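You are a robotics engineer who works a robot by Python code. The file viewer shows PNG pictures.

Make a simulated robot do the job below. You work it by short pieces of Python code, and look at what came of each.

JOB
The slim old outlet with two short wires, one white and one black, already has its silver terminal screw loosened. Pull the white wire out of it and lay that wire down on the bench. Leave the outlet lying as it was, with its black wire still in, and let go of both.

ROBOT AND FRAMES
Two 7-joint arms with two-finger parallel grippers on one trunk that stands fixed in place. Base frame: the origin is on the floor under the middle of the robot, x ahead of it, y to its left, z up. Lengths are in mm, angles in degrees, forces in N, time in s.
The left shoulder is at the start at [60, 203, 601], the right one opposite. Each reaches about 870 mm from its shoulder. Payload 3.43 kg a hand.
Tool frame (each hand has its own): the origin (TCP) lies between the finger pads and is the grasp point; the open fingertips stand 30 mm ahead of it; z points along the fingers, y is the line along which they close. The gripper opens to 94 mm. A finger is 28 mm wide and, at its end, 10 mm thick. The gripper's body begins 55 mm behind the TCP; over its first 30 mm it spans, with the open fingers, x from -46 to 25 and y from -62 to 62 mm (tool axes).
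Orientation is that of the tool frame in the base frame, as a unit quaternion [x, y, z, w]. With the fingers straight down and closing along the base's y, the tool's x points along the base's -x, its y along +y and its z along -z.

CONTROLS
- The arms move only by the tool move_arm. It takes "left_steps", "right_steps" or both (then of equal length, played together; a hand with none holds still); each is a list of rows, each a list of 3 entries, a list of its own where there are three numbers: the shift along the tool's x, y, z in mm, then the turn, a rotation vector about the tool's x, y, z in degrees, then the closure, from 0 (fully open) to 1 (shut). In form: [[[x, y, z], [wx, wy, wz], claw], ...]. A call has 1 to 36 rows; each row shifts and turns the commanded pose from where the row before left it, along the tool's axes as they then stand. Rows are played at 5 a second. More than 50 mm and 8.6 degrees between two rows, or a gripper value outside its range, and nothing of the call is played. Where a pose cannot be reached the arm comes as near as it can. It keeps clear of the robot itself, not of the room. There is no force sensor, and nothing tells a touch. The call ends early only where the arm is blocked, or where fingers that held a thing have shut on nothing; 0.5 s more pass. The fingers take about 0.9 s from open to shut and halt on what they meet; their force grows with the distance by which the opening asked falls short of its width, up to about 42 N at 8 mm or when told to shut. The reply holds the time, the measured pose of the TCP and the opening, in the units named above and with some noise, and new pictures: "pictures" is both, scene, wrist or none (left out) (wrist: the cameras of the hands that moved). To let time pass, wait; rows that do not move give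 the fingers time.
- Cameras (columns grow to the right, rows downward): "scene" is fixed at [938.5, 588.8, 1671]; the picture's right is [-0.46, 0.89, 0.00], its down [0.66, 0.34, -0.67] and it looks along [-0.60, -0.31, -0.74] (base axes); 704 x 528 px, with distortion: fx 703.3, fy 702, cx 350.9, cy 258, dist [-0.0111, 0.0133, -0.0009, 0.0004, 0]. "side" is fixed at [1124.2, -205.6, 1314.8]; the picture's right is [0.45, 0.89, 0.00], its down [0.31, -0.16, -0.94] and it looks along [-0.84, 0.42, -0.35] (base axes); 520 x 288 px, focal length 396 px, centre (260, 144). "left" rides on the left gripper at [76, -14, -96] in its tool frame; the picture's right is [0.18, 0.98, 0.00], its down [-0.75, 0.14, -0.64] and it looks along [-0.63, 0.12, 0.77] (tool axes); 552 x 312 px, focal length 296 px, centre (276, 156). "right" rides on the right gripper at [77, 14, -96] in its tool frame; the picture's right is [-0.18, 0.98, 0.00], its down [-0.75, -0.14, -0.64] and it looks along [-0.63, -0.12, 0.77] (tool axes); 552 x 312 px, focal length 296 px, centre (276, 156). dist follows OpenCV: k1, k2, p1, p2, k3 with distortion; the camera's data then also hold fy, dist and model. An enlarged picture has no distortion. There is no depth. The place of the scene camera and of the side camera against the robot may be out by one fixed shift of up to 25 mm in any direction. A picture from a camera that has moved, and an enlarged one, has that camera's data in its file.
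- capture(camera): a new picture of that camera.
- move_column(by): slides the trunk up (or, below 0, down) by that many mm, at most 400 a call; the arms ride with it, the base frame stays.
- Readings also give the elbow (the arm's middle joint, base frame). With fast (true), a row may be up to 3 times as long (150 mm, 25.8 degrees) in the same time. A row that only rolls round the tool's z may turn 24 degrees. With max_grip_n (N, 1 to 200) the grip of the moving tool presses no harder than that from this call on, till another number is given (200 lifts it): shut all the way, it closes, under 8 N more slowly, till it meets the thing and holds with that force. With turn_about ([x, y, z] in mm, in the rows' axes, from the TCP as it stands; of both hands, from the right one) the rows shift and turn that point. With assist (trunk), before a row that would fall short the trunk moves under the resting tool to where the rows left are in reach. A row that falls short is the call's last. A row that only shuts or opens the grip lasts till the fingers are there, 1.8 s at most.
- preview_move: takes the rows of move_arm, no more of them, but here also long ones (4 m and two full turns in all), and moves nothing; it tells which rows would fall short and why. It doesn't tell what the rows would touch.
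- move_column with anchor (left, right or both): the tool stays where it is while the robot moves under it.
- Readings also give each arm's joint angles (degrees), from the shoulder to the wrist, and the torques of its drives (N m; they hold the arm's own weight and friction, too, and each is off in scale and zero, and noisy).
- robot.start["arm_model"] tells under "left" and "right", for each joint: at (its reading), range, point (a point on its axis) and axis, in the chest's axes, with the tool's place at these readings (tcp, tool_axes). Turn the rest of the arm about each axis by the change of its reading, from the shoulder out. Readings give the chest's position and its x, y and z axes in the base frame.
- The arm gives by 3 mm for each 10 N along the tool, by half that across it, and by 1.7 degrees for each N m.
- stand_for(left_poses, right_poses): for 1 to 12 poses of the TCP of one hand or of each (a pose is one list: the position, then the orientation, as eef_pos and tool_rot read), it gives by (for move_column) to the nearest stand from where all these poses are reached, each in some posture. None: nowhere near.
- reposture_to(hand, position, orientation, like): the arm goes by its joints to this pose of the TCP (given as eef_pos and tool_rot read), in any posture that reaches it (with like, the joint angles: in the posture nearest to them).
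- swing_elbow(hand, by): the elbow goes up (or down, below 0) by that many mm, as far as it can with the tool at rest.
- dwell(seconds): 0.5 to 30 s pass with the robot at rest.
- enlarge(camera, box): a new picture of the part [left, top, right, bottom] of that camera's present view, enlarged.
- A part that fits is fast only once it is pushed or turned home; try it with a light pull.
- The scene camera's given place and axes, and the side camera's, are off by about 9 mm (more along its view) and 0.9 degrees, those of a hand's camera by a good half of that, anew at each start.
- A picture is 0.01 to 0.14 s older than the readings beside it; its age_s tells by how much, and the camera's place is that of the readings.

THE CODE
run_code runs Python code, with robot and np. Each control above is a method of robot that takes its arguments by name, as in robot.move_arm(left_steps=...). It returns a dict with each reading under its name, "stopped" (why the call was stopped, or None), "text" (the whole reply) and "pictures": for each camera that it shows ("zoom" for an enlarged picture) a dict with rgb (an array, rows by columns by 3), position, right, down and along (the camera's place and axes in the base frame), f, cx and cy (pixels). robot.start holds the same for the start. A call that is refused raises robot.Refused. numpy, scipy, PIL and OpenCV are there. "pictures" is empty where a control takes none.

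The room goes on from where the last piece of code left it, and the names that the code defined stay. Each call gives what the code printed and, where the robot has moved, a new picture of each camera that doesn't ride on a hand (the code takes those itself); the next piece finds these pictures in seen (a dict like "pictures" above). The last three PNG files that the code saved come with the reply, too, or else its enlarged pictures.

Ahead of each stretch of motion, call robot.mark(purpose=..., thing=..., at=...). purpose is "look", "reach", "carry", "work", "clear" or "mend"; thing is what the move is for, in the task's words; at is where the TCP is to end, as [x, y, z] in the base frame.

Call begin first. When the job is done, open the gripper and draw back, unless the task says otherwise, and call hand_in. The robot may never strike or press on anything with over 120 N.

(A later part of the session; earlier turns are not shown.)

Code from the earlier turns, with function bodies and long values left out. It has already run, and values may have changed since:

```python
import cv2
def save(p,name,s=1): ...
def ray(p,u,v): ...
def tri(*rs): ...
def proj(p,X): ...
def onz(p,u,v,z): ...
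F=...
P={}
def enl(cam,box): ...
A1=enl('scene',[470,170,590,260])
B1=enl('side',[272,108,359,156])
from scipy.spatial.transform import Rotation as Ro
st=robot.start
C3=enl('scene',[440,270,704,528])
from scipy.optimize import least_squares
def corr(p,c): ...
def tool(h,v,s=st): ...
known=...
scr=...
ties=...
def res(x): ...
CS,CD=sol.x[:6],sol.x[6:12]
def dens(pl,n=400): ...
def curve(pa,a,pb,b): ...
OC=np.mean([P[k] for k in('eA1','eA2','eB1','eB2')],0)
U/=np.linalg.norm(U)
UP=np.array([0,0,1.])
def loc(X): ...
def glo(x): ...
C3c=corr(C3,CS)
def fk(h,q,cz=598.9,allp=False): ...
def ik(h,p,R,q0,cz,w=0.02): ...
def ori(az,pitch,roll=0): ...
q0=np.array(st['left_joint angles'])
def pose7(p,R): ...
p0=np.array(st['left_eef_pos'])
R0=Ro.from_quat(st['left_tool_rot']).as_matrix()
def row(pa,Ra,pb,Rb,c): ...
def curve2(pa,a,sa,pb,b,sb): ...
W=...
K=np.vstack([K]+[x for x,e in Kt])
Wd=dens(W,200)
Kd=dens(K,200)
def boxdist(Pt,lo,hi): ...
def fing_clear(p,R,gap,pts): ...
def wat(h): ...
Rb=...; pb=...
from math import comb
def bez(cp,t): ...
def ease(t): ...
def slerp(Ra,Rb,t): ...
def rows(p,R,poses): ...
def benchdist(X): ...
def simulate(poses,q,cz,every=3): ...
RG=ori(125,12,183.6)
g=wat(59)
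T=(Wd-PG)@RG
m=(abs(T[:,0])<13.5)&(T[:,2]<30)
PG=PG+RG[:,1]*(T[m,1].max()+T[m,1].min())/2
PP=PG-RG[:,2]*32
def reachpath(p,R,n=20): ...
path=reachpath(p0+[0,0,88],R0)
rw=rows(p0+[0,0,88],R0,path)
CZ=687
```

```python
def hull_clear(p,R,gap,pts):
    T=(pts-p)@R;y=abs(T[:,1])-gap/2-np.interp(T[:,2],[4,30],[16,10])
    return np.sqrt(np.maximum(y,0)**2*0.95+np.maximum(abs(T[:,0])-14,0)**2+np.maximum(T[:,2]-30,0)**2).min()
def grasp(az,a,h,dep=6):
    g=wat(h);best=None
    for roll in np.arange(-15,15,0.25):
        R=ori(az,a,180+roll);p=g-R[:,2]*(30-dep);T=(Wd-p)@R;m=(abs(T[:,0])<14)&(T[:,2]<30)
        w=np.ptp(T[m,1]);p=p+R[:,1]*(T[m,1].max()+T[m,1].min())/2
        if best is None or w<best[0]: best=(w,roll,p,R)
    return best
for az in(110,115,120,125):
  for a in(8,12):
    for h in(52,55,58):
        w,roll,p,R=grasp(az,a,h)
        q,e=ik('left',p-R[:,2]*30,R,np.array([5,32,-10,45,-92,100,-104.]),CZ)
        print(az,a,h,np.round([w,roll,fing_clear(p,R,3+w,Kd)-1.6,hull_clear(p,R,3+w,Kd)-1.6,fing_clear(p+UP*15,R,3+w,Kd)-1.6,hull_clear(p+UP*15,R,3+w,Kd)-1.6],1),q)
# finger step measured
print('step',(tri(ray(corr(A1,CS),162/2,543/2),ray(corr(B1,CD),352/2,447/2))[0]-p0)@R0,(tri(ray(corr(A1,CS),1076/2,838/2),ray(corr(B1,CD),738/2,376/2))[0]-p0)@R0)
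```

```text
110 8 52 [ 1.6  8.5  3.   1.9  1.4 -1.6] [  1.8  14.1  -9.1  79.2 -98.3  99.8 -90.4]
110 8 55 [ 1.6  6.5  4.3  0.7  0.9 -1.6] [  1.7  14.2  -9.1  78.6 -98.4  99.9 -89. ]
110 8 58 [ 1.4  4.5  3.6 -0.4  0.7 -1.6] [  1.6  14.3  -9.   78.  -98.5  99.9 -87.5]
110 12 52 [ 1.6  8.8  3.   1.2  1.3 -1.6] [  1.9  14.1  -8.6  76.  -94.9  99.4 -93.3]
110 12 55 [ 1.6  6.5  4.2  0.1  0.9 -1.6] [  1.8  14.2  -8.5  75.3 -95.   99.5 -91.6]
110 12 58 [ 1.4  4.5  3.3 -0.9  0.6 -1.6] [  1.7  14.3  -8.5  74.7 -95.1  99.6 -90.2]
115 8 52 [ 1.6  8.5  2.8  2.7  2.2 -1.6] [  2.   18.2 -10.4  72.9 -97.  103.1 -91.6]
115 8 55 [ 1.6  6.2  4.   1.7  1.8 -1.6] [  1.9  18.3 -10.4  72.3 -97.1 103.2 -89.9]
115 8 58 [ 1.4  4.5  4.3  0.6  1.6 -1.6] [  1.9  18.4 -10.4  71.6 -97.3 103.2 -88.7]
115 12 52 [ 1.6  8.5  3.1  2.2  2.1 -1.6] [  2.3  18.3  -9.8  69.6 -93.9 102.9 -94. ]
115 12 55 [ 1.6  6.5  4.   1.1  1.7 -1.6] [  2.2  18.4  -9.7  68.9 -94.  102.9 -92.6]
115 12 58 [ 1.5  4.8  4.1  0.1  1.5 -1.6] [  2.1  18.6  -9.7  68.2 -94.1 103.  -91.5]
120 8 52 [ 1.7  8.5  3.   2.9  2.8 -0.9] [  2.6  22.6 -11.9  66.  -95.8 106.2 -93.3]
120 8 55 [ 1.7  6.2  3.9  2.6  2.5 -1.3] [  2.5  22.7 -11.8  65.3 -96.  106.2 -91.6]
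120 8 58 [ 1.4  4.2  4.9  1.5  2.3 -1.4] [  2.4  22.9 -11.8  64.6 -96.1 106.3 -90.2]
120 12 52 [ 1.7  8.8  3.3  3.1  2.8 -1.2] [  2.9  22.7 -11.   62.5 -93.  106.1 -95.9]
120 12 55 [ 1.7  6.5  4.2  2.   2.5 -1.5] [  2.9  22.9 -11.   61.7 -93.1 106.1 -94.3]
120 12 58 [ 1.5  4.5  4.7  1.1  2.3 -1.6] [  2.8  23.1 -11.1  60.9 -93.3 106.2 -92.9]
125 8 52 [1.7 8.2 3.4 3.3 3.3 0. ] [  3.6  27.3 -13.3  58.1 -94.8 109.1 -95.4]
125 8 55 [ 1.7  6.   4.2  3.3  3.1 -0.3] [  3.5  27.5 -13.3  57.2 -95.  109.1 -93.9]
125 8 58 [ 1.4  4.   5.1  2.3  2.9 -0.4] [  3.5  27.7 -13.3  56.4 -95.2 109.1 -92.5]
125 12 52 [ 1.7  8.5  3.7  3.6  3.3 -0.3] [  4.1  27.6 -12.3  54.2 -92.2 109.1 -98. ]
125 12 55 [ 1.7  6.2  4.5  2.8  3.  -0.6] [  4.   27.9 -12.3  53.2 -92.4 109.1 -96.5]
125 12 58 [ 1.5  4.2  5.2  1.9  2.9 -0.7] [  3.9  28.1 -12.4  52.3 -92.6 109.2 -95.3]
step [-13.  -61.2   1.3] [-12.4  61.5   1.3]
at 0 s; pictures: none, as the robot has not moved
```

```python
from scipy.optimize import minimize
w,roll,PG,RG=grasp(122,12,58);PP=PG-RG[:,2]*28;print(w,roll,PG,PP)
qP,e=ik('left',PP,RG,np.array([8,25,-8,55,-92,106,-95.]),CZ);print(qP,e,fk('left',qP,CZ,True)[2][3])
def leg(qm,n=10): return [fk('left',q0+(qm-q0)*t,CZ) for t in np.linspace(0,1,n+1)]
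def ang(A,B): return np.degrees(np.linalg.norm(Ro.from_matrix(A.T@B).as_rotvec()))
def cost(qm):
    L=leg(qm);p,R=L[-1]
    L2=[(p+(PP-p)*t,slerp(R,RG,t)) for t in np.linspace(0,1,6)[1:]]
    tips=np.array([a+b[:,2]*30 for a,b in L+L2])
    c=np.linalg.norm(np.diff(tips,axis=0),axis=1).sum()+1.5*sum(ang(a[1],b[1]) for a,b in zip(L+L2,(L+L2)[1:]))
    c+=sum(max(0,945-t[2])**2*0.3 for t in tips[2:11])
    c+=sum(max(0,70-np.linalg.norm(Kd-t,axis=1).min())**2*0.3 for t in tips[:11])
    c+=max(0,12-qm[1])**2*3+max(0,qm[5]-108)**2*3+0.05*((qm[0]-qP[0])**2+(qm[2]-qP[2])**2)
    return c
o=minimize(cost,np.array([5,12,-8,70,-80,100,-90.]),method='BFGS',options=dict(maxiter=60));qm=o.x;print(qm,o.fun)
for p,R in leg(qm): print(p,'tip',p+R[:,2]*30,'z',np.round(R[:,2],2).tolist(),'blk',round(fing_clear(p,R,94,Kd)),round(fing_clear(p,R,10,Kd)))
PM,RM=fk('left',qm,CZ);print(ang(RM,RG),fk('left',qm,CZ,True)[2][3])
```

```text
1.4891859750242593 4.5 [415.7 603.7 963. ] [430.2 580.5 968.9]
[  5.4  24.7  -8.2  57.9 -94.5 108.1 -93.8] 0.0009533578077862459 [234.  323.6 959.7]
[ 16.6  11.1 -11.   38.5 -44.4 108.7 -69.8] 516.4486190286937
[149.  472.9 972.5] tip [149.1 472.9 942.5] z [0.0, 0.0, -1.0] blk 234 250
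[150.7 495.6 974.4] tip [150.5 496.4 944.4] z [-0.01, 0.02, -1.0] blk 224 238
[156.3 517.9 975.1] tip [155.7 519.4 945.1] z [-0.02, 0.05, -1.0] blk 212 225
[165.8 538.9 974.9] tip [164.7 541.3 945.1] z [-0.04, 0.08, -1.0] blk 198 209
[179.2 558.1 974.5] tip [177.5 561.5 944.7] z [-0.06, 0.11, -0.99] blk 183 192
[196.1 574.8 974.2] tip [193.9 579.4 944.6] z [-0.07, 0.15, -0.99] blk 165 172
[216.4 588.4 974.5] tip [213.6 594.2 945.3] z [-0.09, 0.2, -0.98] blk 146 151
[239.5 598.3 976. ] tip [236.2 605.6 947.1] z [-0.11, 0.24, -0.96] blk 124 127
[265.1 604.  978.9] tip [261.3 613.  950.5] z [-0.12, 0.3, -0.95] blk 101 102
[292.5 605.1 983.7] tip [288.4 615.8 956. ] z [-0.14, 0.36, -0.92] blk 78 77
[321.  601.1 990.7] tip [316.7 613.8 963.8] z [-0.14, 0.42, -0.9] blk 51 51
68.61287411274266 [153.9 348.2 986. ]
at 0 s; pictures: none, as the robot has not moved
```

```python
def leg2(p,R,n,e=False):
    ts=[ease(i/n) if e else i/n for i in range(1,n+1)]
    return [(bez([p,PP-RG[:,2]*35,PP],t),slerp(R,RG,t)) for t in ts]
def cost(qm):
    L=leg(qm);p,R=L[-1];L2=leg2(p,R,6)
    tips=np.array([a+b[:,2]*30 for a,b in L+L2])
    c=np.linalg.norm(np.diff(tips,axis=0),axis=1).sum()+1.5*sum(ang(a[1],b[1]) for a,b in zip(L+L2,(L+L2)[1:]))
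    c+=sum(max(0,945-t[2])**2*0.3 for t in tips[2:11])
    c+=sum(max(0,50-fing_clear(a,b,40,Kd))**2*0.5 for a,b in L)
    c+=sum(max(0,30-fing_clear(a,b,14,Kd))**2*1 for a,b in L2[:4])
    c+=max(0,10-qm[1])**2*3+max(0,qm[5]-108)**2*3+0.05*((qm[0]-qP[0])**2+(qm[2]-qP[2])**2)
    return c
for qi in([-5,12,-8,70,-80,100,-90.],[-10,10,-20,50,-60,100,-80.]):
    o=minimize(cost,np.array(qi),method='BFGS',options=dict(maxiter=50));qm=o.x;print(qm,o.fun)
    for p,R in leg(qm)+leg2(*fk('left',qm,CZ),6): print(p,'tip',p+R[:,2]*30,'z',np.round(R[:,2],2).tolist(),'blk',round(fing_clear(p,R,94,Kd)),round(fing_clear(p,R,10,Kd)))
    PM,RM=fk('left',qm,CZ);print(ang(RM,RG),fk('left',qm,CZ,True)[2][3])
```

```text
[ 13.4   8.2  -6.3  43.2 -28.3 109.4 -43.4] 534.0340186248901
[149.  472.9 972.5] tip [149.1 472.9 942.5] z [0.0, 0.0, -1.0] blk 234 250
[158.1 489.5 974.1] tip [158.5 489.8 944.1] z [0.01, 0.01, -1.0] blk 219 234
[170.7 505.1 974.8] tip [171.4 505.8 944.8] z [0.02, 0.02, -1.0] blk 202 216
[186.9 519.1 974.7] tip [187.8 520.1 944.8] z [0.03, 0.03, -1.0] blk 183 196
[206.4 530.8 974.4] tip [207.5 532.2 944.5] z [0.04, 0.05, -1.0] blk 161 173
[229.  539.6 974.1] tip [230.3 541.5 944.2] z [0.04, 0.06, -1.0] blk 137 149
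[254.3 545.  974. ] tip [255.8 547.5 944.2] z [0.05, 0.08, -1.0] blk 110 123
[281.8 546.6 974.6] tip [283.5 549.8 944.8] z [0.06, 0.11, -0.99] blk 82 98
[310.9 543.8 976.1] tip [312.8 547.9 946.5] z [0.06, 0.13, -0.99] blk 53 75
[341.  536.5 978.7] tip [343.2 541.5 949.2] z [0.08, 0.16, -0.98] blk 26 61
[371.3 524.4 982.7] tip [374.  530.3 953.4] z [0.09, 0.2, -0.98] blk 23 65
[394.4 533.4 980.5] tip [391.3 542.3 952. ] z [-0.1, 0.3, -0.95] blk 11 50
[412.1 542.6 978.3] tip [404.  554.9 952.1] z [-0.27, 0.41, -0.87] blk 25 39
[424.6 551.9 976. ] tip [412.5 567.7 953.5] z [-0.4, 0.53, -0.75] blk 39 34
[431.8 561.3 973.6] tip [417.  580.5 955.9] z [-0.49, 0.64, -0.59] blk 50 32
[433.6 570.8 971.3] tip [417.7 593.1 959.1] z [-0.53, 0.74, -0.41] blk 41 24
[430.2 580.5 968.9] tip [414.7 605.3 962.6] z [-0.52, 0.83, -0.21] blk 30 13
91.53946721703096 [140.4 338.4 994.6]
[ 13.4   8.2  -6.3  43.2 -28.3 109.4 -43.4] 534.0340186270047
[149.  472.9 972.5] tip [149.1 472.9 942.5] z [0.0, 0.0, -1.0] blk 234 250
[158.1 489.5 974.1] tip [158.5 489.8 944.1] z [0.01, 0.01, -1.0] blk 219 234
[170.7 505.1 974.8] tip [171.4 505.8 944.8] z [0.02, 0.02, -1.0] blk 202 216
[186.9 519.1 974.7] tip [187.8 520.1 944.8] z [0.03, 0.03, -1.0] blk 183 196
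[206.4 530.8 974.4] tip [207.5 532.2 944.5] z [0.04, 0.05, -1.0] blk 161 173
[229.  539.6 974.1] tip [230.3 541.5 944.2] z [0.04, 0.06, -1.0] blk 137 149
[254.3 545.  974. ] tip [255.8 547.5 944.2] z [0.05, 0.08, -1.0] blk 110 123
[281.8 546.6 974.6] tip [283.5 549.8 944.8] z [0.06, 0.11, -0.99] blk 82 98
[310.9 543.8 976.1] tip [312.8 547.9 946.5] z [0.06, 0.13, -0.99] blk 53 75
[341.  536.5 978.7] tip [343.2 541.5 949.2] z [0.08, 0.16, -0.98] blk 26 61
[371.3 524.4 982.7] tip [374.  530.3 953.4] z [0.09, 0.2, -0.98] blk 23 65
[394.4 533.4 980.5] tip [391.3 542.3 952. ] z [-0.1, 0.3, -0.95] blk 11 50
[412.1 542.6 978.3] tip [404.  554.9 952.1] z [-0.27, 0.41, -0.87] blk 25 39
[424.6 551.9 976. ] tip [412.5 567.7 953.5] z [-0.4, 0.53, -0.75] blk 39 34
[431.8 561.3 973.6] tip [417.  580.5 955.9] z [-0.49, 0.64, -0.59] blk 50 32
[433.6 570.8 971.3] tip [417.7 593.1 959.1] z [-0.53, 0.74, -0.41] blk 41 24
[430.2 580.5 968.9] tip [414.7 605.3 962.6] z [-0.52, 0.83, -0.21] blk 30 13
91.53915722146847 [140.4 338.4 994.6]
at 0 s; pictures: none, as the robot has not moved
```

```python
def cost(qm):
    L=leg(qm);p,R=L[-1];L2=leg2(p,R,6)
    tips=np.array([a+b[:,2]*30 for a,b in L+L2])
    c=np.linalg.norm(np.diff(tips,axis=0),axis=1).sum()+1.5*sum(ang(a[1],b[1]) for a,b in zip(L+L2,(L+L2)[1:]))
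    c+=sum(max(0,940-t[2])**2*0.3 for t in tips[2:11])+max(0,965-tips[10][2])**2*0.3
    c+=sum(max(0,55-fing_clear(a,b,94,Kd))**2*0.5 for a,b in L)
    c+=sum(max(0,30-fing_clear(a,b,14,Kd))**2*1 for a,b in L2[:4])
    c+=max(0,11-qm[1])**2*3+max(0,qm[5]-106)**2*3+0.05*((qm[0]-qP[0])**2+(qm[2]-qP[2])**2)
    return c
o=minimize(cost,qm,method='BFGS',options=dict(maxiter=60));qm=o.x;print(qm,o.fun)
for p,R in leg(qm)+leg2(*fk('left',qm,CZ),6): print(p,'tip',p+R[:,2]*30,'z',np.round(R[:,2],2).tolist(),'blk',round(fing_clear(p,R,94,Kd)),round(fing_clear(p,R,10,Kd)))
PM,RM=fk('left',qm,CZ);print(ang(RM,RG),fk('left',qm,CZ,True)[2][3])
robot.mark(purpose='reach',thing='white wire',at=[float(v) for v in PG])
r=robot.move_column(by=88);print(r['text'])
```

```text
[  5.7   8.1  -1.6  46.3 -29.3 108.  -29. ] 652.8110940404583
[149.  472.9 972.5] tip [149.1 472.9 942.5] z [0.0, 0.0, -1.0] blk 234 250
[162.7 487.3 973.5] tip [163.1 487.6 943.5] z [0.02, 0.01, -1.0] blk 216 231
[180.3 500.  973.9] tip [181.1 500.6 943.9] z [0.03, 0.02, -1.0] blk 195 210
[201.6 510.2 974. ] tip [202.9 511.2 944. ] z [0.04, 0.03, -1.0] blk 171 186
[226.4 517.3 974.2] tip [228.1 518.6 944.3] z [0.06, 0.05, -1.0] blk 145 160
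[254.2 520.4 974.8] tip [256.3 522.2 944.9] z [0.07, 0.06, -1.0] blk 117 134
[284.3 519.1 976. ] tip [286.8 521.5 946.2] z [0.08, 0.08, -0.99] blk 88 111
[316.  512.8 978.2] tip [319.1 515.8 948.5] z [0.1, 0.1, -0.99] blk 62 94
[348.5 501.2 981.5] tip [352.1 504.9 952. ] z [0.12, 0.12, -0.99] blk 52 91
[380.9 484.1 986.2] tip [385.2 488.5 956.8] z [0.14, 0.15, -0.98] blk 61 103
[412.2 461.3 992.4] tip [417.3 466.5 963.3] z [0.17, 0.17, -0.97] blk 82 123
[422.7 489.6 987.2] tip [421.7 497.7 958.3] z [-0.04, 0.27, -0.96] blk 60 95
[430.3 514.6 982.5] tip [423.6 526.1 955.6] z [-0.22, 0.38, -0.9] blk 51 72
[434.8 536.2 978.4] tip [423.5 551.3 955.1] z [-0.37, 0.51, -0.78] blk 50 53
[436.3 554.3 974.7] tip [421.9 573.2 956.3] z [-0.48, 0.63, -0.61] blk 53 40
[434.8 569.1 971.5] tip [418.9 591.2 959. ] z [-0.53, 0.74, -0.42] blk 43 27
[430.2 580.5 968.9] tip [414.7 605.3 962.6] z [-0.52, 0.83, -0.21] blk 30 13
97.3359652944011 [142.7 325.2 999.5]
t: 1.7
left_eef_pos: [151.6, 474.6, 971.4]
left_tool_rot: [0.0, 1.0, -0.001, -0.001]
left_finger_gap: 94.2
left_joint angles: [73.2, -24.5, 10.5, 75.7, -5.0, 110.4, -65.5]
left_joint torques: [-0.52, -6.63, 0.25, -5.93, -0.02, 0.04, -0.05]
left_elbow: [36.2, 212.8, 1035.6]
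right_eef_pos: [425.6, -202.8, 943.7]
right_tool_rot: [-0.001, 1.0, -0.001, -0.001]
right_finger_gap: 94.0
right_joint angles: [-22.4, 9.8, 1.4, 68.1, -19.7, 109.4, 18.5]
right_joint torques: [-4.02, -7.1, 2.41, -6.1, 0.0, 0.15, 0.0]
right_elbow: [147.4, -280.9, 1014.4]
trunk travel left (down, up): [-244.0, 6.0]
chest position: [0.6, 0.2, 686.9]
chest axes: [[1.0, 0.0, -0.0013], [0.0, 1.0, -0.0004], [0.0013, 0.0004, 1.0]]
at 2 s; pictures: scene, side
```

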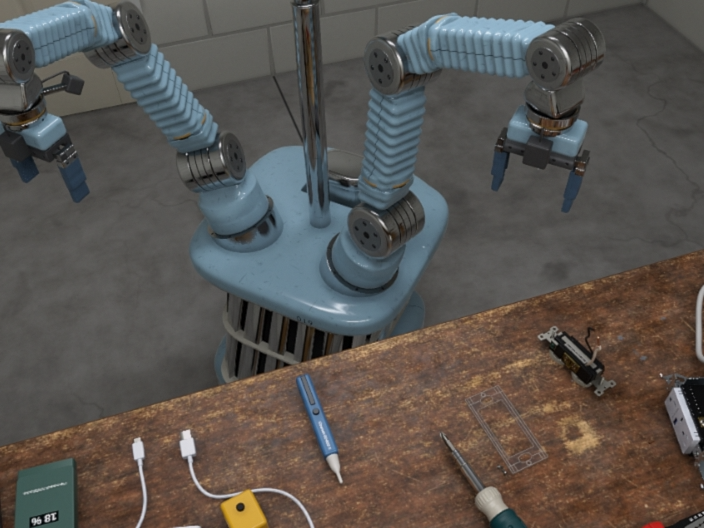

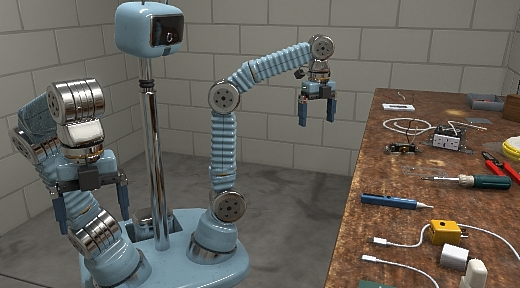

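```python
def cur(r,h='left'): return np.array(r[h+'_eef_pos'],float),Ro.from_quat(r[h+'_tool_rot']).as_matrix()
pc,Rc=cur(r)
def reachpath(p,R,c1,back,t0,n=24):
    out=[]
    for i in range(1,n+1):
        t=ease(i/n);s=np.clip((i/n-t0)/(1-t0),0,1);s=0.5*s+0.5*ease(s)
        out.append((bez([p,p+np.array(c1),PP-RG[:,2]*back,PP],t),slerp(R,RG,s),0.895*min(1,i/10)))
    return out
for c1 in([110,0,20],[90,50,10],[60,90,10],[40,130,10],[60,60,50]):
    for t0 in(0,0.2,0.4):
        pa=reachpath(pc,Rc,c1,90,t0);rw=rows(pc,Rc,pa+[(PG,RG,.9),(PG+UP*25,RG,1)])
        print(c1,t0,round(min(fing_clear(p,R,94*(1-c),Kd) for p,R,c in pa[:-4])),round(max(np.linalg.norm(x[1]) for x in rw),1),robot.preview_move(left_steps=rw)['text'][:170])
print(robot.preview_move(left_steps=rows(pc,Rc,[(a,b,.9) for a,b in leg(qm,14)[1:]+leg2(PM,RM,14)]))['text'])
```

```text
[110, 0, 20] 0 30 5.0 left hand would fall short: row 11, 12, 13, 14, 15, 16, 17, 18 (row 11: joint 1, 6 at its end (1 is at the shoulder); short by 19.0 mm and 3.0 degrees; another posture of
[110, 0, 20] 0.2 31 6.3 left hand would fall short: row 10, 11, 12, 13, 14, 15, 16, 17, 18 (row 10: joint 1, 6 at its end (1 is at the shoulder); short by 10.0 mm and 2.0 degrees; another postur
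[110, 0, 20] 0.4 32 8.4 left hand would fall short: row 10, 11, 12, 13, 14, 15, 16, 17, 18, 19 (row 10: joint 6 at its end (1 is at the shoulder); short by 16.0 mm and 1.0 degrees; another postu
[90, 50, 10] 0 29 5.0 left hand would fall short: row 11, 12, 13, 14, 15, 16, 17, 18 (row 11: joint 1, 6 at its end (1 is at the shoulder); short by 26.0 mm and 5.0 degrees; another posture of
[90, 50, 10] 0.2 30 6.3 left hand would fall short: row 10, 11, 12, 13, 14, 15, 16, 17, 18 (row 10: joint 1, 6 at its end (1 is at the shoulder); short by 10.0 mm and 2.0 degrees; another postur
[90, 50, 10] 0.4 31 8.4 left hand would fall short: row 10, 11, 12, 13, 14, 15, 16, 17, 18, 19 (row 10: joint 1, 6 at its end (1 is at the shoulder); short by 9.0 mm and 1.0 degrees; another pos
[60, 90, 10] 0 29 5.0 left hand would fall short: row 11, 12, 13, 14, 15, 16, 17, 18 (row 11: joint 1, 6 at its end (1 is at the shoulder); short by 27.0 mm and 5.0 degrees; another posture of
[60, 90, 10] 0.2 29 6.3 left hand would fall short: row 10, 11, 12, 13, 14, 15, 16, 17, 18, 19 (row 10: joint 1, 6 at its end (1 is at the shoulder); short by 10.0 mm and 2.0 degrees; another po
[60, 90, 10] 0.4 31 8.4 left hand would fall short: row 10, 11, 12, 13, 14, 15, 16, 17, 18, 19, 20 (row 10: joint 1, 6 at its end (1 is at the shoulder); short by 17.0 mm and 1.0 degrees; anothe
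[40, 130, 10] 0 27 5.0 left hand would fall short: row 10, 11, 12, 13, 14, 15, 16, 17, 18 (row 10: joint 1, 6 at its end (1 is at the shoulder); short by 8.0 mm and 1.0 degrees; another posture
[40, 130, 10] 0.2 28 6.3 left hand would fall short: row 10, 11, 12, 13, 14, 15, 16, 17, 18, 19 (row 10: joint 1, 6 at its end (1 is at the shoulder); short by 18.0 mm and 4.0 degrees; another po
[40, 130, 10] 0.4 30 8.4 left hand would fall short: row 10, 11, 12, 13, 14, 15, 16, 17, 18, 19, 20 (row 10: joint 1, 6 at its end (1 is at the shoulder); short by 26.0 mm and 1.0 degrees; anothe
[60, 60, 50] 0 29 5.0 left hand would fall short: row 11, 12, 13, 14, 15, 16, 17, 18 (row 11: joint 1, 6 at its end (1 is at the shoulder); short by 27.0 mm and 5.0 degrees; another posture of
[60, 60, 50] 0.2 29 6.3 left hand would fall short: row 8, 9, 11, 12, 13, 14, 15, 16, 17, 18, 19 (row 8: joint 6 at its end (1 is at the shoulder); short by 18.0 mm and 4.0 degrees; another post
[60, 60, 50] 0.4 31 8.4 left hand would fall short: row 7, 8, 9, 10, 11, 12, 13, 14, 15, 16, 17, 18, 19 (row 7: joint 6 at its end (1 is at the shoulder); short by 6.0 mm and 0.0 degrees; anothe
left hand would fall short: row 16, 17, 18, 19, 20 (row 16: joint 6 at its end (1 is at the shoulder); short by 4.0 mm and 2.0 degrees; another posture of the arm reaches the last pose; with assist the robot looks for a place from which the rows are in reach)
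at 2 s; pictures: scene, side
```

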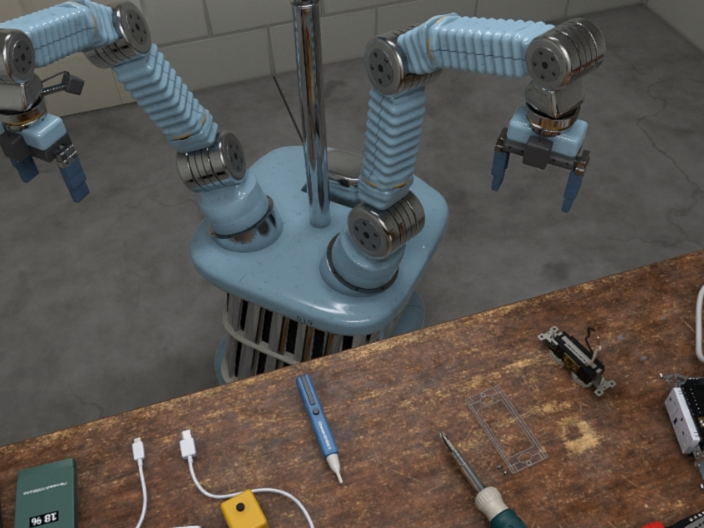

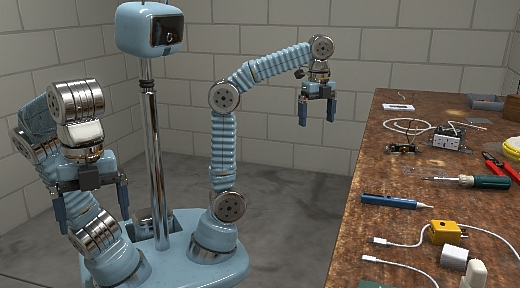

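```python
def legj(qa,qb,n): return [fk('left',qa+(qb-qa)*t,CZ) for t in np.linspace(0,1,n+1)[1:]]
def cost(qm):
    L=leg(qm);L2=legj(qm,qP,6)
    tips=np.array([a+b[:,2]*30 for a,b in L+L2])
    c=np.linalg.norm(np.diff(tips,axis=0),axis=1).sum()+1.5*sum(ang(a[1],b[1]) for a,b in zip(L+L2,(L+L2)[1:]))
    c+=sum(max(0,938-t[2])**2*0.3 for t in tips[2:11])+sum(max(0,955-t[2])**2*0.3 for t in tips[10:])
    c+=sum(max(0,50-fing_clear(a,b,94,Kd))**2*0.5 for a,b in L)
    c+=sum(max(0,30-fing_clear(a,b,14,Kd))**2*1 for a,b in L2[:4])
    c+=max(0,12-qm[1])**2*3+max(0,qm[5]-102)**2*3+0.05*((qm[0]-qP[0])**2+(qm[2]-qP[2])**2)
    return c
o=minimize(cost,qm,method='BFGS',options=dict(maxiter=60));qm=o.x;print(qm,o.fun)
for p,R in leg(qm)+legj(qm,qP,6): print(p,'tip',p+R[:,2]*30,'z',np.round(R[:,2],2).tolist(),'blk',round(fing_clear(p,R,94,Kd)),round(fing_clear(p,R,10,Kd)),'low',round(min((p+R@[x,y,30])[2] for x in(-14,14) for y in(-57,57))))
PM,RM=fk('left',qm,CZ);print(ang(RM,RG),fk('left',qm,CZ,True)[2][3])
```

```text
[ -2.1   8.4   0.6  49.7 -46.2 104.5 -32.4] 727.1874289265751
[149.  472.9 972.5] tip [149.1 472.9 942.5] z [0.0, 0.0, -1.0] blk 234 250 low 942
[161.8 489.  972.3] tip [161.7 489.7 942.3] z [-0.0, 0.02, -1.0] blk 215 231 low 941
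[179.5 503.5 971.9] tip [179.3 505.  942. ] z [-0.01, 0.05, -1.0] blk 193 209 low 939
[202.  515.2 971.8] tip [201.8 517.7 941.9] z [-0.01, 0.08, -1.0] blk 167 183 low 937
[228.8 523.2 972.4] tip [228.7 526.8 942.6] z [-0.0, 0.12, -0.99] blk 139 155 low 935
[259.1 526.6 974.1] tip [259.4 531.6 944.5] z [0.01, 0.16, -0.99] blk 108 127 low 935
[292.2 524.7 977.3] tip [293.  531.  947.9] z [0.02, 0.21, -0.98] blk 75 101 low 936
[327.  516.8 982.3] tip [328.5 524.6 953.3] z [0.05, 0.26, -0.96] blk 48 84 low 938
[362.4 502.5 989.4] tip [364.9 511.8 960.9] z [0.08, 0.31, -0.95] blk 47 85 low 942
[397.1 481.6 998.7] tip [400.8 492.3 971. ] z [0.12, 0.36, -0.92] blk 60 100 low 949
[ 429.8  453.8 1010.4] tip [435.  466.1 983.5] z [0.18, 0.41, -0.9] blk 95 128 low 958
[430.5 482.9 994. ] tip [431.5 498.6 968.5] z [0.03, 0.53, -0.85] blk 72 98 low 938
[429.3 509.2 982. ] tip [426.1 528.  958.8] z [-0.11, 0.63, -0.77] blk 57 72 low 925
[427.5 532.5 974.1] tip [420.4 553.7 954.2] z [-0.24, 0.71, -0.66] blk 50 52 low 921
[426.4 552.2 969.9] tip [415.8 575.3 954. ] z [-0.35, 0.77, -0.53] blk 49 36 low 926
[427.  568.2 968.5] tip [413.5 592.5 957.2] z [-0.45, 0.81, -0.38] blk 41 22 low 937
[430.2 580.5 968.9] tip [414.7 605.3 962.6] z [-0.52, 0.83, -0.21] blk 30 13 low 945
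88.65921175711817 [ 144.8  312.9 1003.5]
at 2 s; pictures: none, as the robot has not moved
```

```python
qm2=q0+(qm-q0)*0.92;PM,RM=fk('left',qm2,CZ);print(qm2,PM)
r=robot.reposture_to(hand='left',position=[float(v) for v in PM+[3,2,-1]],orientation=[float(v) for v in Ro.from_matrix(RM).as_quat()],like=[float(v) for v in qm2]);print(r['text'])
H0=robot.capture(camera='left')['pictures']['left'];save(H0,'h0.png',2)
```

```text
[  3.9   5.7   1.4  51.8 -42.9 105.  -35. ] [ 403.8  476.6 1000.9]
t: 5.0
left_eef_pos: [406.5, 479.0, 999.2]
left_tool_rot: [0.108, 0.974, 0.194, 0.044]
left_finger_gap: 94.2
left_joint angles: [3.0, 5.9, 0.2, 51.3, -42.7, 105.2, -35.2]
left_joint torques: [-4.19, -9.72, 2.43, -4.95, -0.26, -0.43, -0.04]
left_elbow: [133.3, 319.8, 1005.8]
right_eef_pos: [425.5, -202.8, 944.1]
right_tool_rot: [-0.001, 1.0, -0.001, -0.001]
right_finger_gap: 94.0
right_joint angles: [-22.4, 9.7, 1.5, 68.2, -19.7, 109.4, 18.5]
right_joint torques: [-3.81, -6.49, 2.51, -6.14, 0.02, 0.08, 0.02]
right_elbow: [144.4, -282.7, 1014.9]
trunk travel left (down, up): [-244.0, 6.0]
chest position: [0.9, 0.3, 687.2]
chest axes: [[1.0, 0.0, -0.0018], [0.0, 1.0, -0.0005], [0.0018, 0.0005, 1.0]]
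at 5 s; pictures: scene, side, h0.png
```

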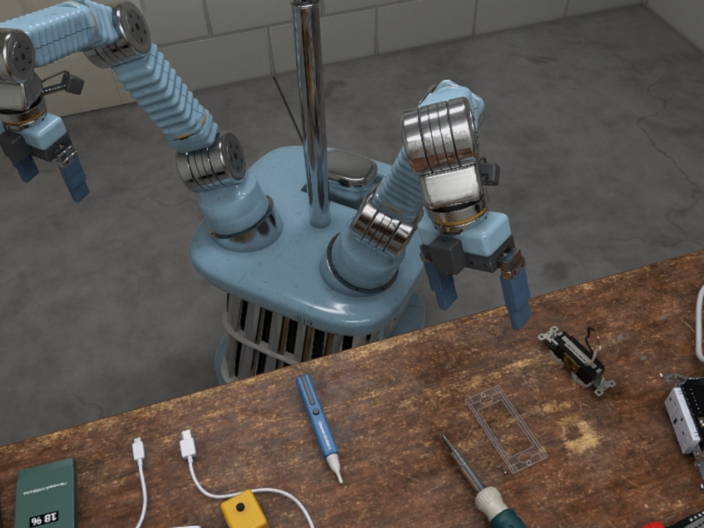

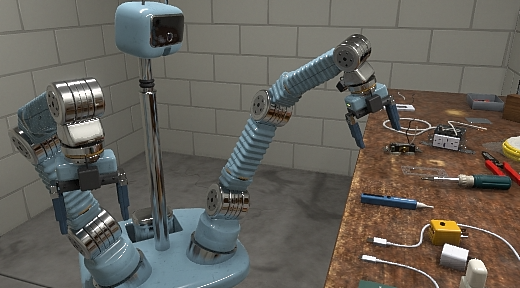

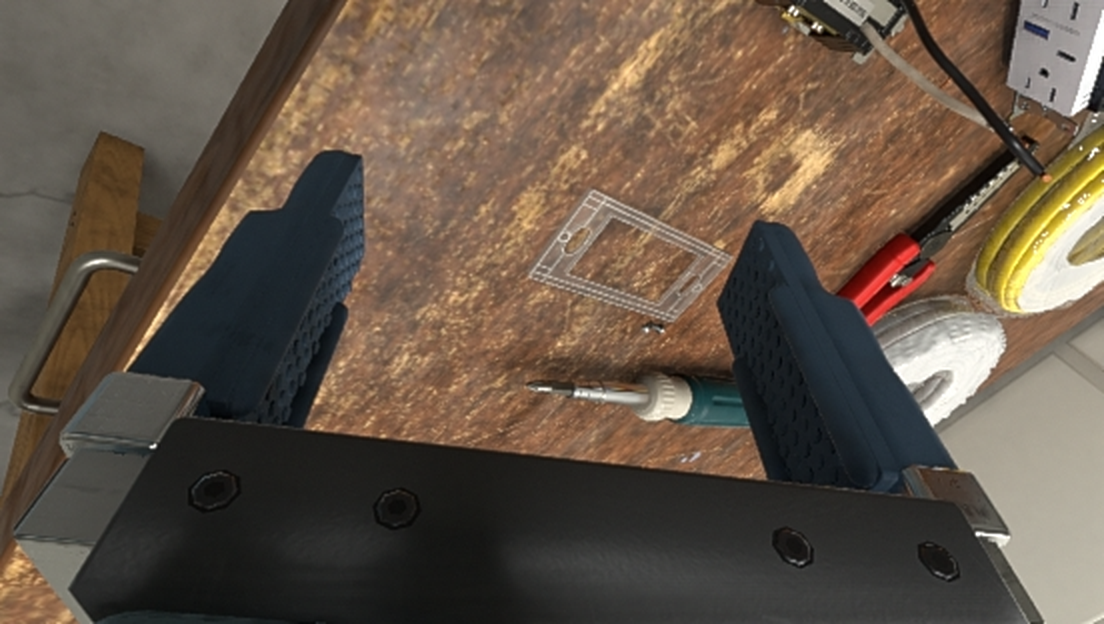

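```python
r1=r
E1=enl('scene',[410,250,540,340]);E2=enl('side',[336,110,420,156])
def over(p,pts,s=2,col=(0,255,0),im=None,rad=3):
    if im is None: im=cv2.resize(p['rgb'],None,fx=s,fy=s,interpolation=cv2.INTER_CUBIC)
    for u,v in np.atleast_2d(proj(p,np.array(pts)))*s: cv2.circle(im,(int(round(u)),int(round(v))),rad,col,-1)
    return im
def tips(r,gap=None):
    g=(gap or r['left_finger_gap'])/2
    return np.array([tool('left',[x*12.84,y*g,30],r) for x in(-1,1) for y in(-1,1)])
save(over(corr(E1,CS),tips(r)),'e1.png');save(over(corr(E2,CD),tips(r)),'e2.png')
print(proj(corr(E1,CS),tips(r))*2,proj(corr(E2,CD),tips(r))*2,proj(H0,tips(r))*3)
save(over(H0,np.vstack([tips(r),W,K]),3),'h0.png')
```

```text
[[ 399.3  703.3]
 [1111.2  896.1]
 [ 525.3  574.1]
 [1235.2  753.6]] [[375.5 469.5]
 [773.9 267.2]
 [316.5 432.4]
 [706.2 235.1]] [[ 539.7  356.4]
 [1063.3  436.8]
 [ 536.3  216.6]
 [1117.9  316.5]]
at 5 s; pictures: e1.png, e2.png, h0.png
```

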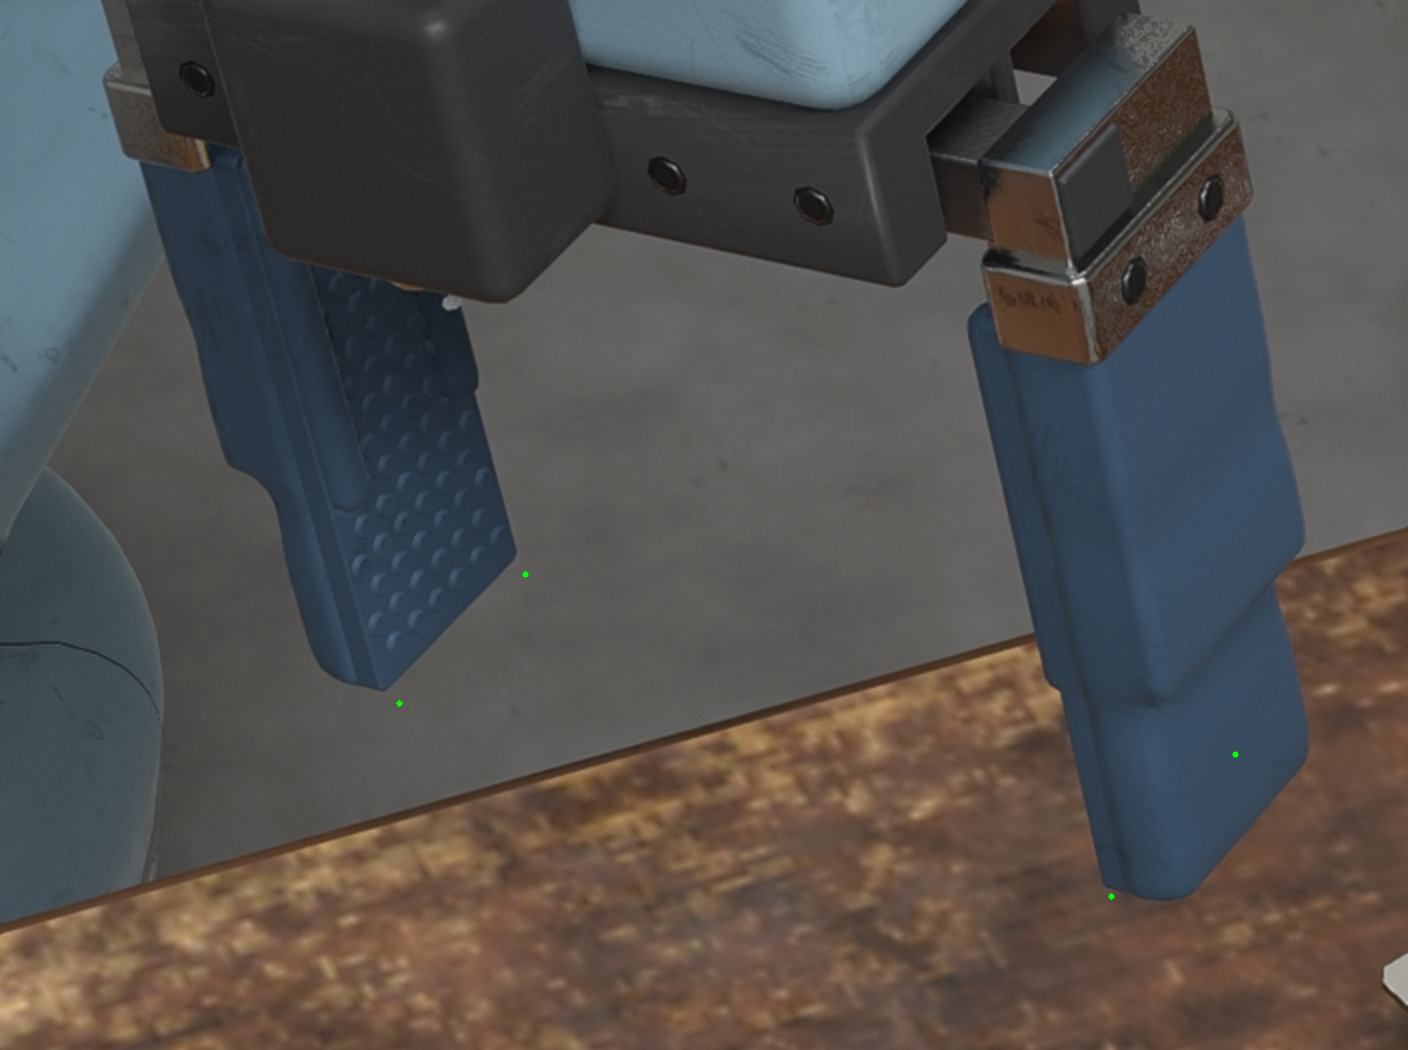

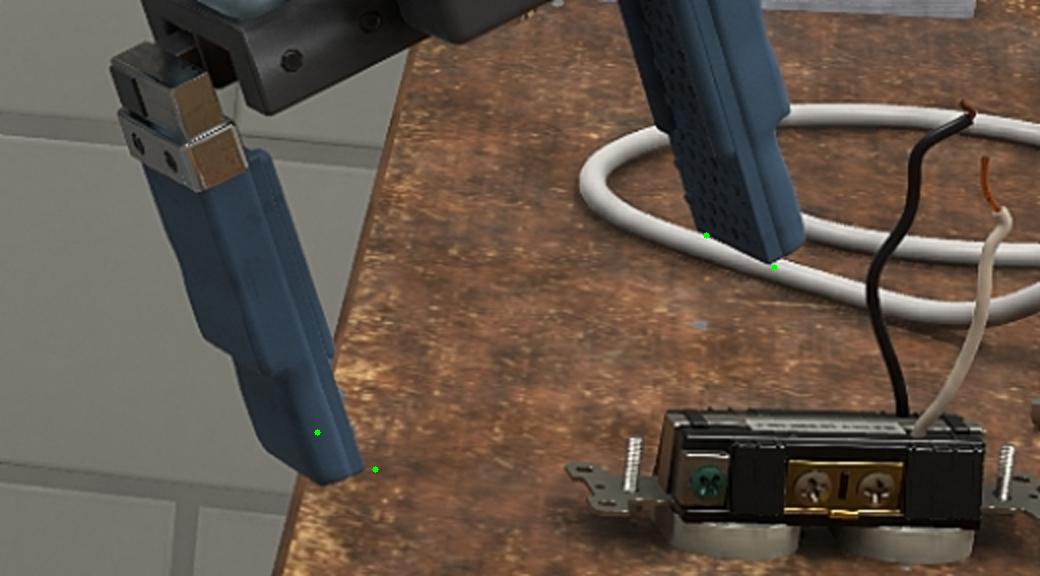

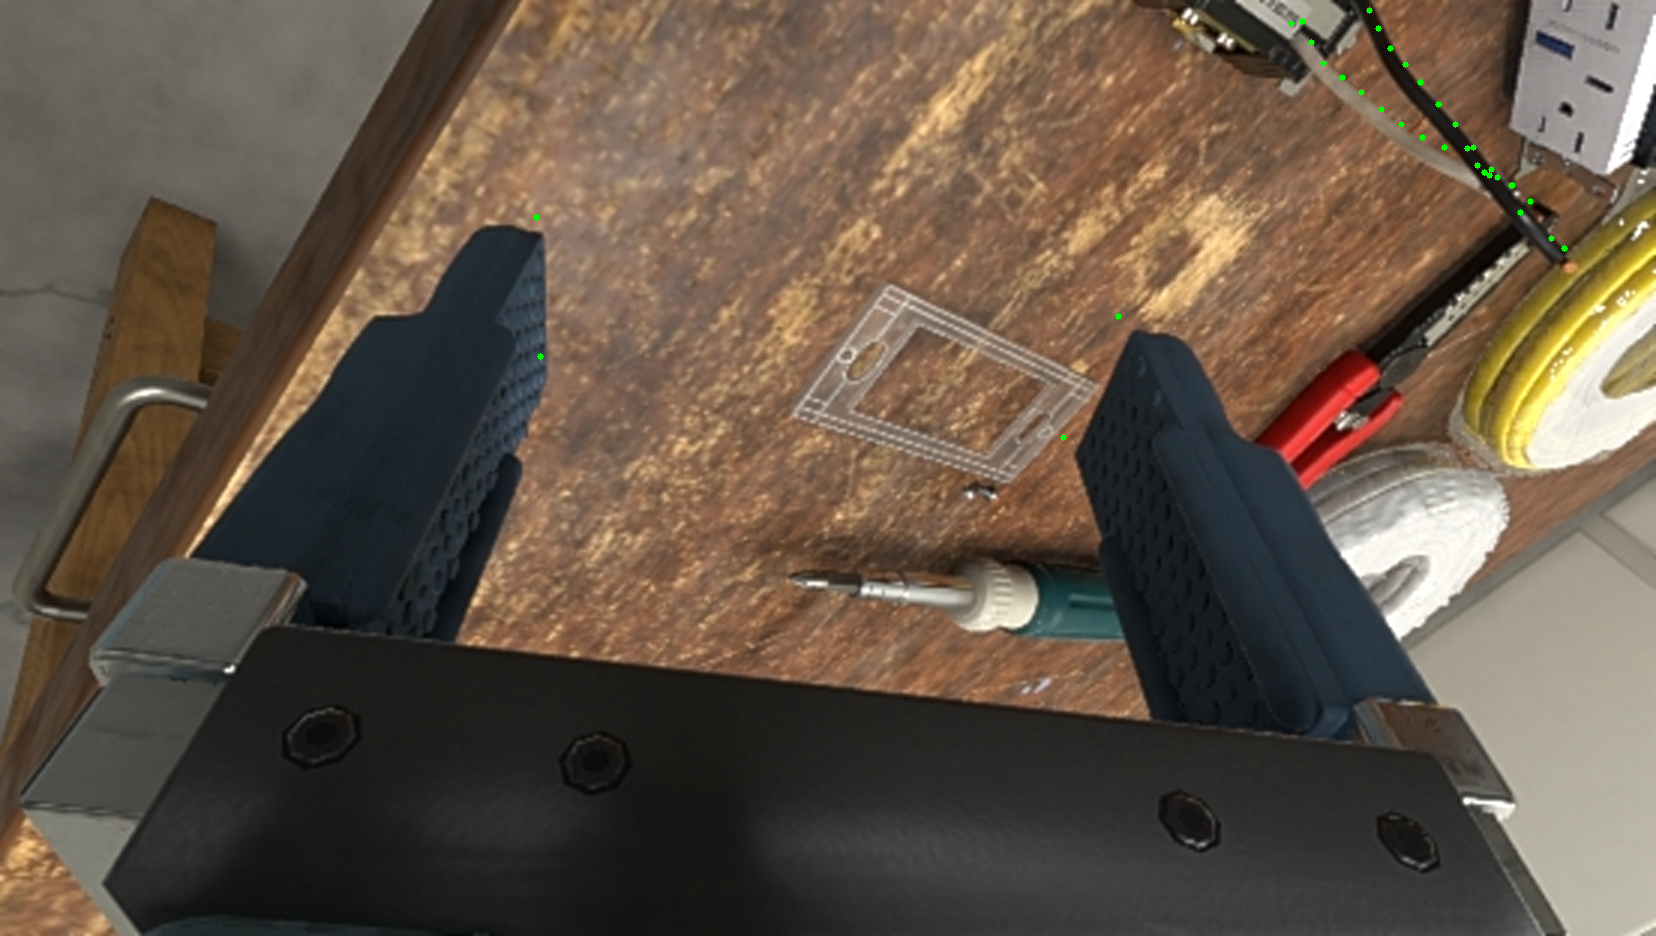

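```python
class BA:
    def __init__(s): s.poses=[];s.obs=[];s.pts={}
    def pose(s,r,h='left'): s.poses.append(cur(r,h));return len(s.poses)-1
    def add(s,cam,pic,sc,what,uv,k=None,sig=0.4): s.obs.append((cam,pic,what,np.array(uv)/sc,k,sig))
    def unpack(s,x):
        s.c=[x[:6],x[6:12]];s.hc=x[12:18];s.g=x[18:25];n=len(s.poses)
        s.ps=[(p+d[:3],Ro.from_rotvec(np.radians(d[3:])).as_matrix()@R) for (p,R),d in zip(s.poses,x[25:25+6*n].reshape(n,6))]
        s.X=dict(zip(s.pts,x[25+6*n:].reshape(-1,3)))
    def hand(s,pic,p,R):
        Rh=R@Ro.from_rotvec(np.radians(s.hc[3:])).as_matrix()@HR
        return dict(pic,position=p+R@(HP+s.hc[:3]),right=Rh[:,0],down=Rh[:,1],along=Rh[:,2])
    def cam(s,cam,pic,k=None): return s.hand(pic,*s.ps[k]) if cam==2 else corr(pic,s.c[cam])
    def point(s,w,k):
        if isinstance(w,str): return s.X[w]
        g=s.g;p,R=s.ps[k]
        if w[0]=='t': return p+R@[w[1]*g[0],w[2]*(w[3]/2+g[1]),g[2]]
        return p+R@[w[1]*g[3],np.sign(w[2])*g[3+abs(w[2])],g[6]]
    def res(s,x):
        s.unpack(x);r=[];cc={}
        for cam,pic,w,uv,k,sig in s.obs:
            if id(pic) not in cc: cc[id(pic)]=s.cam(cam,pic,k)
            q=cc[id(pic)];X=s.point(w,k);z=(X-q['position'])@q['along']
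            r+=list((proj(q,X)-uv)*z/q['f']/sig)
        for c in s.c: r+=list(c[:3]/14)+list(c[3:]/0.7)
        r+=list(s.hc[:3]/4)+list(s.hc[3:]/0.5)+[(s.g[0]-13)/2,s.g[1]/1,(s.g[2]-30)/0.5]
        r+=list((x[25:25+6*len(s.poses)].reshape(-1,6)/[.7,.7,.7,.15,.15,.15]).ravel())
        return np.array(r)
    def solve(s):
        x=np.r_[CS,CD,np.zeros(6),13,0,30,23.5,21.5,39.3,-63.8,np.zeros(6*len(s.poses)),np.array(list(s.pts.values())).ravel()]
        o=least_squares(s.res,x,method='lm',max_nfev=1500);s.unpack(o.x);s.o=o
        print('rms',np.sqrt(np.mean(o.fun**2)),'max',abs(o.fun).max(),np.round(o.x[:25],2).tolist(),'\nposes',o.x[25:25+6*len(s.poses)].reshape(-1,6))
pc,Rc=cur(r1);HP=(H0['position']-pc)@Rc;HR=Rc.T@np.stack([H0[k] for k in('right','down','along')],1);print(HP)
ba=BA();kk={'left':ba.pose(st),'right':ba.pose(st,'right')};k1=ba.pose(r1)
for c,p,h,(sx,sy),uv in known: ba.add(c,p,2,('t',sx,sy,94),uv,kk[h],0.6)
for c,p,h,i,uv in scr: ba.add(c,p,2,('s',-1,i),uv,kk[h],0.3)
for n,(p,a,q,b) in zip(list(F)+['x%d'%i for i in range(6)],ties):
    ba.pts[n]=tri(ray(corr(p,CS),a[0]/2,a[1]/2),ray(corr(q,CD),b[0]/2,b[1]/2))[0];ba.add(0,p,2,n,a);ba.add(1,q,2,n,b)
for c,p,s,o in((0,E1,2,{(-1,-1):(385,691),(1,-1):(516,555),(-1,1):(1103,887)}),(1,E2,2,{(-1,-1):(363,470),(-1,1):(772,262),(1,1):(702,232)}),(2,H0,3,{(1,-1):(542,233),(-1,-1):(547,375),(1,1):(1135,331),(-1,1):(1076,456)})):
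    for (sx,sy),uv in o.items(): ba.add(c,p,s,('t',sx,sy,94),uv,k1)
for c,p,s,sx,o in((0,E1,2,-1,{-2:(197,78),1:(667,175),2:(813,206)}),(1,E2,2,-1,{-2:(291,61),-1:(371,21)}),(2,H0,3,1,{-2:(321,737),-1:(595,762),1:(1189,821),2:(1408,841)})):
    for i,uv in o.items(): ba.add(c,p,s,('s',sx,i),uv,k1,0.3)
ba.add(2,H0,3,'btip',(1570,267),k1);ba.add(2,H0,3,'went',(1298,38),k1,0.8)
for n,a,b in(('pl1',(385,526),(793,413)),('pl2',(520,467),(888,284)),('pl3',(722,758),(1098,386)),('pl4',(581,826),(1011,483)),('sd',(287,657),(789,579))):
    ba.pts[n]=onz(C3c,a[0]/2,a[1]/2,903);ba.add(0,C3,2,n,a);ba.add(2,H0,3,n,b,k1,0.6)
ba.solve()
for k in F: print(k,ba.X[k],ba.X[k]-P[k])
for k in('pl1','pl2','pl3','pl4','sd'): print(k,ba.X[k])
```

```text
[ 77.9 -13.8 -98.8]
rms 0.44734851975722567 max 3.529728285045439 [2.21, 5.06, -23.7, -0.92, -0.37, -0.15, 9.46, -8.53, -7.59, 0.2, 0.39, 0.25, 2.18, -2.13, 1.27, -0.05, 0.02, 0.1, 13.31, 0.96, 29.85, 24.13, 21.51, 39.32, -64.1] 
poses [[-0.   0.4 -0.3  0.  -0.1  0.1]
 [ 0.2  0.1  0.1  0.   0.1 -0. ]
 [-0.1 -0.5  0.3 -0.   0.1 -0.1]]
wtip [403.5 620.4 993.5] [ 0.8  0.7 -0.3]
wins [405.1 625.4 981. ] [ 0.8  0.7 -0.3]
went [395.7 620.6 927.1] [ 0.6  0.6 -0.3]
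btip [ 403.3  612.  1007.1] [ 1.   0.6 -0.2]
scrA [359.5 571.8 921.5] [ 0.7  0.6 -0.2]
scrB [401.1 643.5 921.7] [ 0.7  0.6 -0.2]
green [379.1 575.4 917.2] [ 0.7  0.6 -0.2]
s1 [389.9 596.2 915.7] [ 0.7  0.6 -0.2]
s2 [397.4 608.1 916.1] [ 0.7  0.6 -0.2]
eA1 [365.2 559.2 909.3] [ 0.7  0.6 -0.2]
eA2 [345.7 570.1 909. ] [ 0.7  0.5 -0.2]
eB1 [414.4 644.9 909.6] [ 0.7  0.6 -0.3]
eB2 [395.7 655.7 909.8] [ 0.7  0.5 -0.2]
pl1 [490.9 504.  902.3]
pl2 [453.8 533.  902.4]
pl3 [518.6 614.4 902.4]
pl4 [555.6 585.7 902.9]
sd [550.8 495.6 915.4]
at 5 s; pictures: none, as the robot has not moved
```

```python
dl=np.array([0.75,0.65,-0.28]);W+=dl;K+=dl;Wd+=dl;Kd+=dl;OC[:2]+=dl[:2]
w,roll,PG,RG=grasp(122,12,57.7);PP=PG-RG[:,2]*25;print(w,roll,PG,PP)
pc,Rc=cur(r1);qc=np.array(r1['left_joint angles'])
def path2(n=16):
    out=[]
    for i in range(1,n+1):
        t=ease(i/n);s=min(1,i/(n-1));s=0.5*s+0.5*ease(s)
        out.append((bez([pc,pc+[20,20,-14],PP-RG[:,2]*30,PP],t),slerp(Rc,RG,s),0.895*min(1,i/8)))
    return out
pa=path2();simulate(pa,qc,CZ,1)
rw=rows(pc,Rc,pa);print(max(np.linalg.norm(x[1]) for x in rw))
print(robot.preview_move(left_steps=rows(pc,Rc,pa+[(PG,RG,.9),(PG+UP*25,RG,1)]))['text'])
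```

```text
1.4891859750242575 4.5 [416.5 604.3 962.7] [429.4 583.6 967.9]
0 [407.2 479.7 998.7] [  2.8   8.2  -0.   49.  -44.7 107.4 -38. ] 0.0 elbow [ 143.8  320.2 1001.1] arm 223 hand 51 blk 68.6
1 [409.1 481.8 997.4] [  2.3  10.6  -0.3  46.5 -47.5 110.  -41.7] 0.0 elbow [157.5 318.8 997.6] arm 221 hand 50 blk 71.3
2 [412.  485.5 995.4] [  1.7  13.4  -0.9  43.6 -50.8 112.6 -46.4] 0.0 elbow [174.  317.  992.6] arm 217 hand 49 blk 72.4
3 [415.6 491.  992.9] [  1.3  16.7  -1.9  40.4 -54.5 115.  -52.1] 0.0 elbow [192.1 314.8 986. ] arm 211 hand 49 blk 71.9
4 [419.8 498.4 990. ] [ -4.4  20.4 -14.4  37.2 -53.2 115.  -59.9] 0.0 elbow [211.6 305.2 980. ] arm 204 hand 48 blk 69.6
5 [424.  507.6 986.9] [ -5.9  24.1 -21.2  34.4 -53.8 115.  -67.5] 0.0 elbow [230.3 300.1 971.4] arm 195 hand 47 blk 65.7
6 [428.  518.1 983.7] [ -4.9  27.  -22.7  32.5 -57.2 114.9 -74.2] 0.0 elbow [245.3 299.5 962. ] arm 184 hand 47 blk 60.4
7 [431.3 529.5 980.7] [ -4.2  29.2 -24.2  32.3 -60.7 113.9 -80. ] 0.0 elbow [255.7 299.4 954.6] arm 170 hand 47 blk 54.2
8 [433.7 541.  977.8] [ -3.9  30.3 -25.6  34.  -64.2 112.1 -84.6] 0.0 elbow [261.  299.5 950.6] arm 157 hand 46 blk 46.4
9 [435.  551.9 975.2] [ -4.1  30.5 -27.   37.4 -67.7 109.8 -87.9] 0.0 elbow [261.9 299.3 950. ] arm 146 hand 45 blk 39.9
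10 [435.2 561.6 973. ] [ -4.6  30.1 -28.2  41.7 -71.3 107.5 -90.2] 0.0 elbow [259.8 298.9 951.7] arm 134 hand 45 blk 32.6
11 [434.3 569.7 971.2] [ -5.3  29.4 -29.3  46.3 -74.7 105.3 -91.8] 0.0 elbow [255.9 298.5 954.8] arm 122 hand 46 blk 25.2
12 [432.9 575.9 969.8] [ -6.1  28.5 -30.3  50.8 -77.9 103.5 -92.8] 0.0 elbow [251.1 298.  958.4] arm 112 hand 43 blk 18.9
13 [431.2 580.2 968.8] [ -6.9  27.6 -31.1  54.7 -80.8 102.1 -93.5] 0.0 elbow [246.5 297.5 961.8] arm 103 hand 36 blk 14.2
14 [429.9 582.8 968.2] [ -7.6  26.9 -31.7  57.8 -83.1 101.2 -93.9] 0.0 elbow [242.6 297.  964.6] arm 96 hand 30 blk 11.4
15 [429.4 583.6 967.9] [ -7.5  26.8 -31.8  57.9 -83.1 101.1 -93.9] 0.0 elbow [242.3 297.4 964.7] arm 96 hand 30 blk 10.5
7.30514886476704
every row is in reach
at 5 s; pictures: scene, side
```

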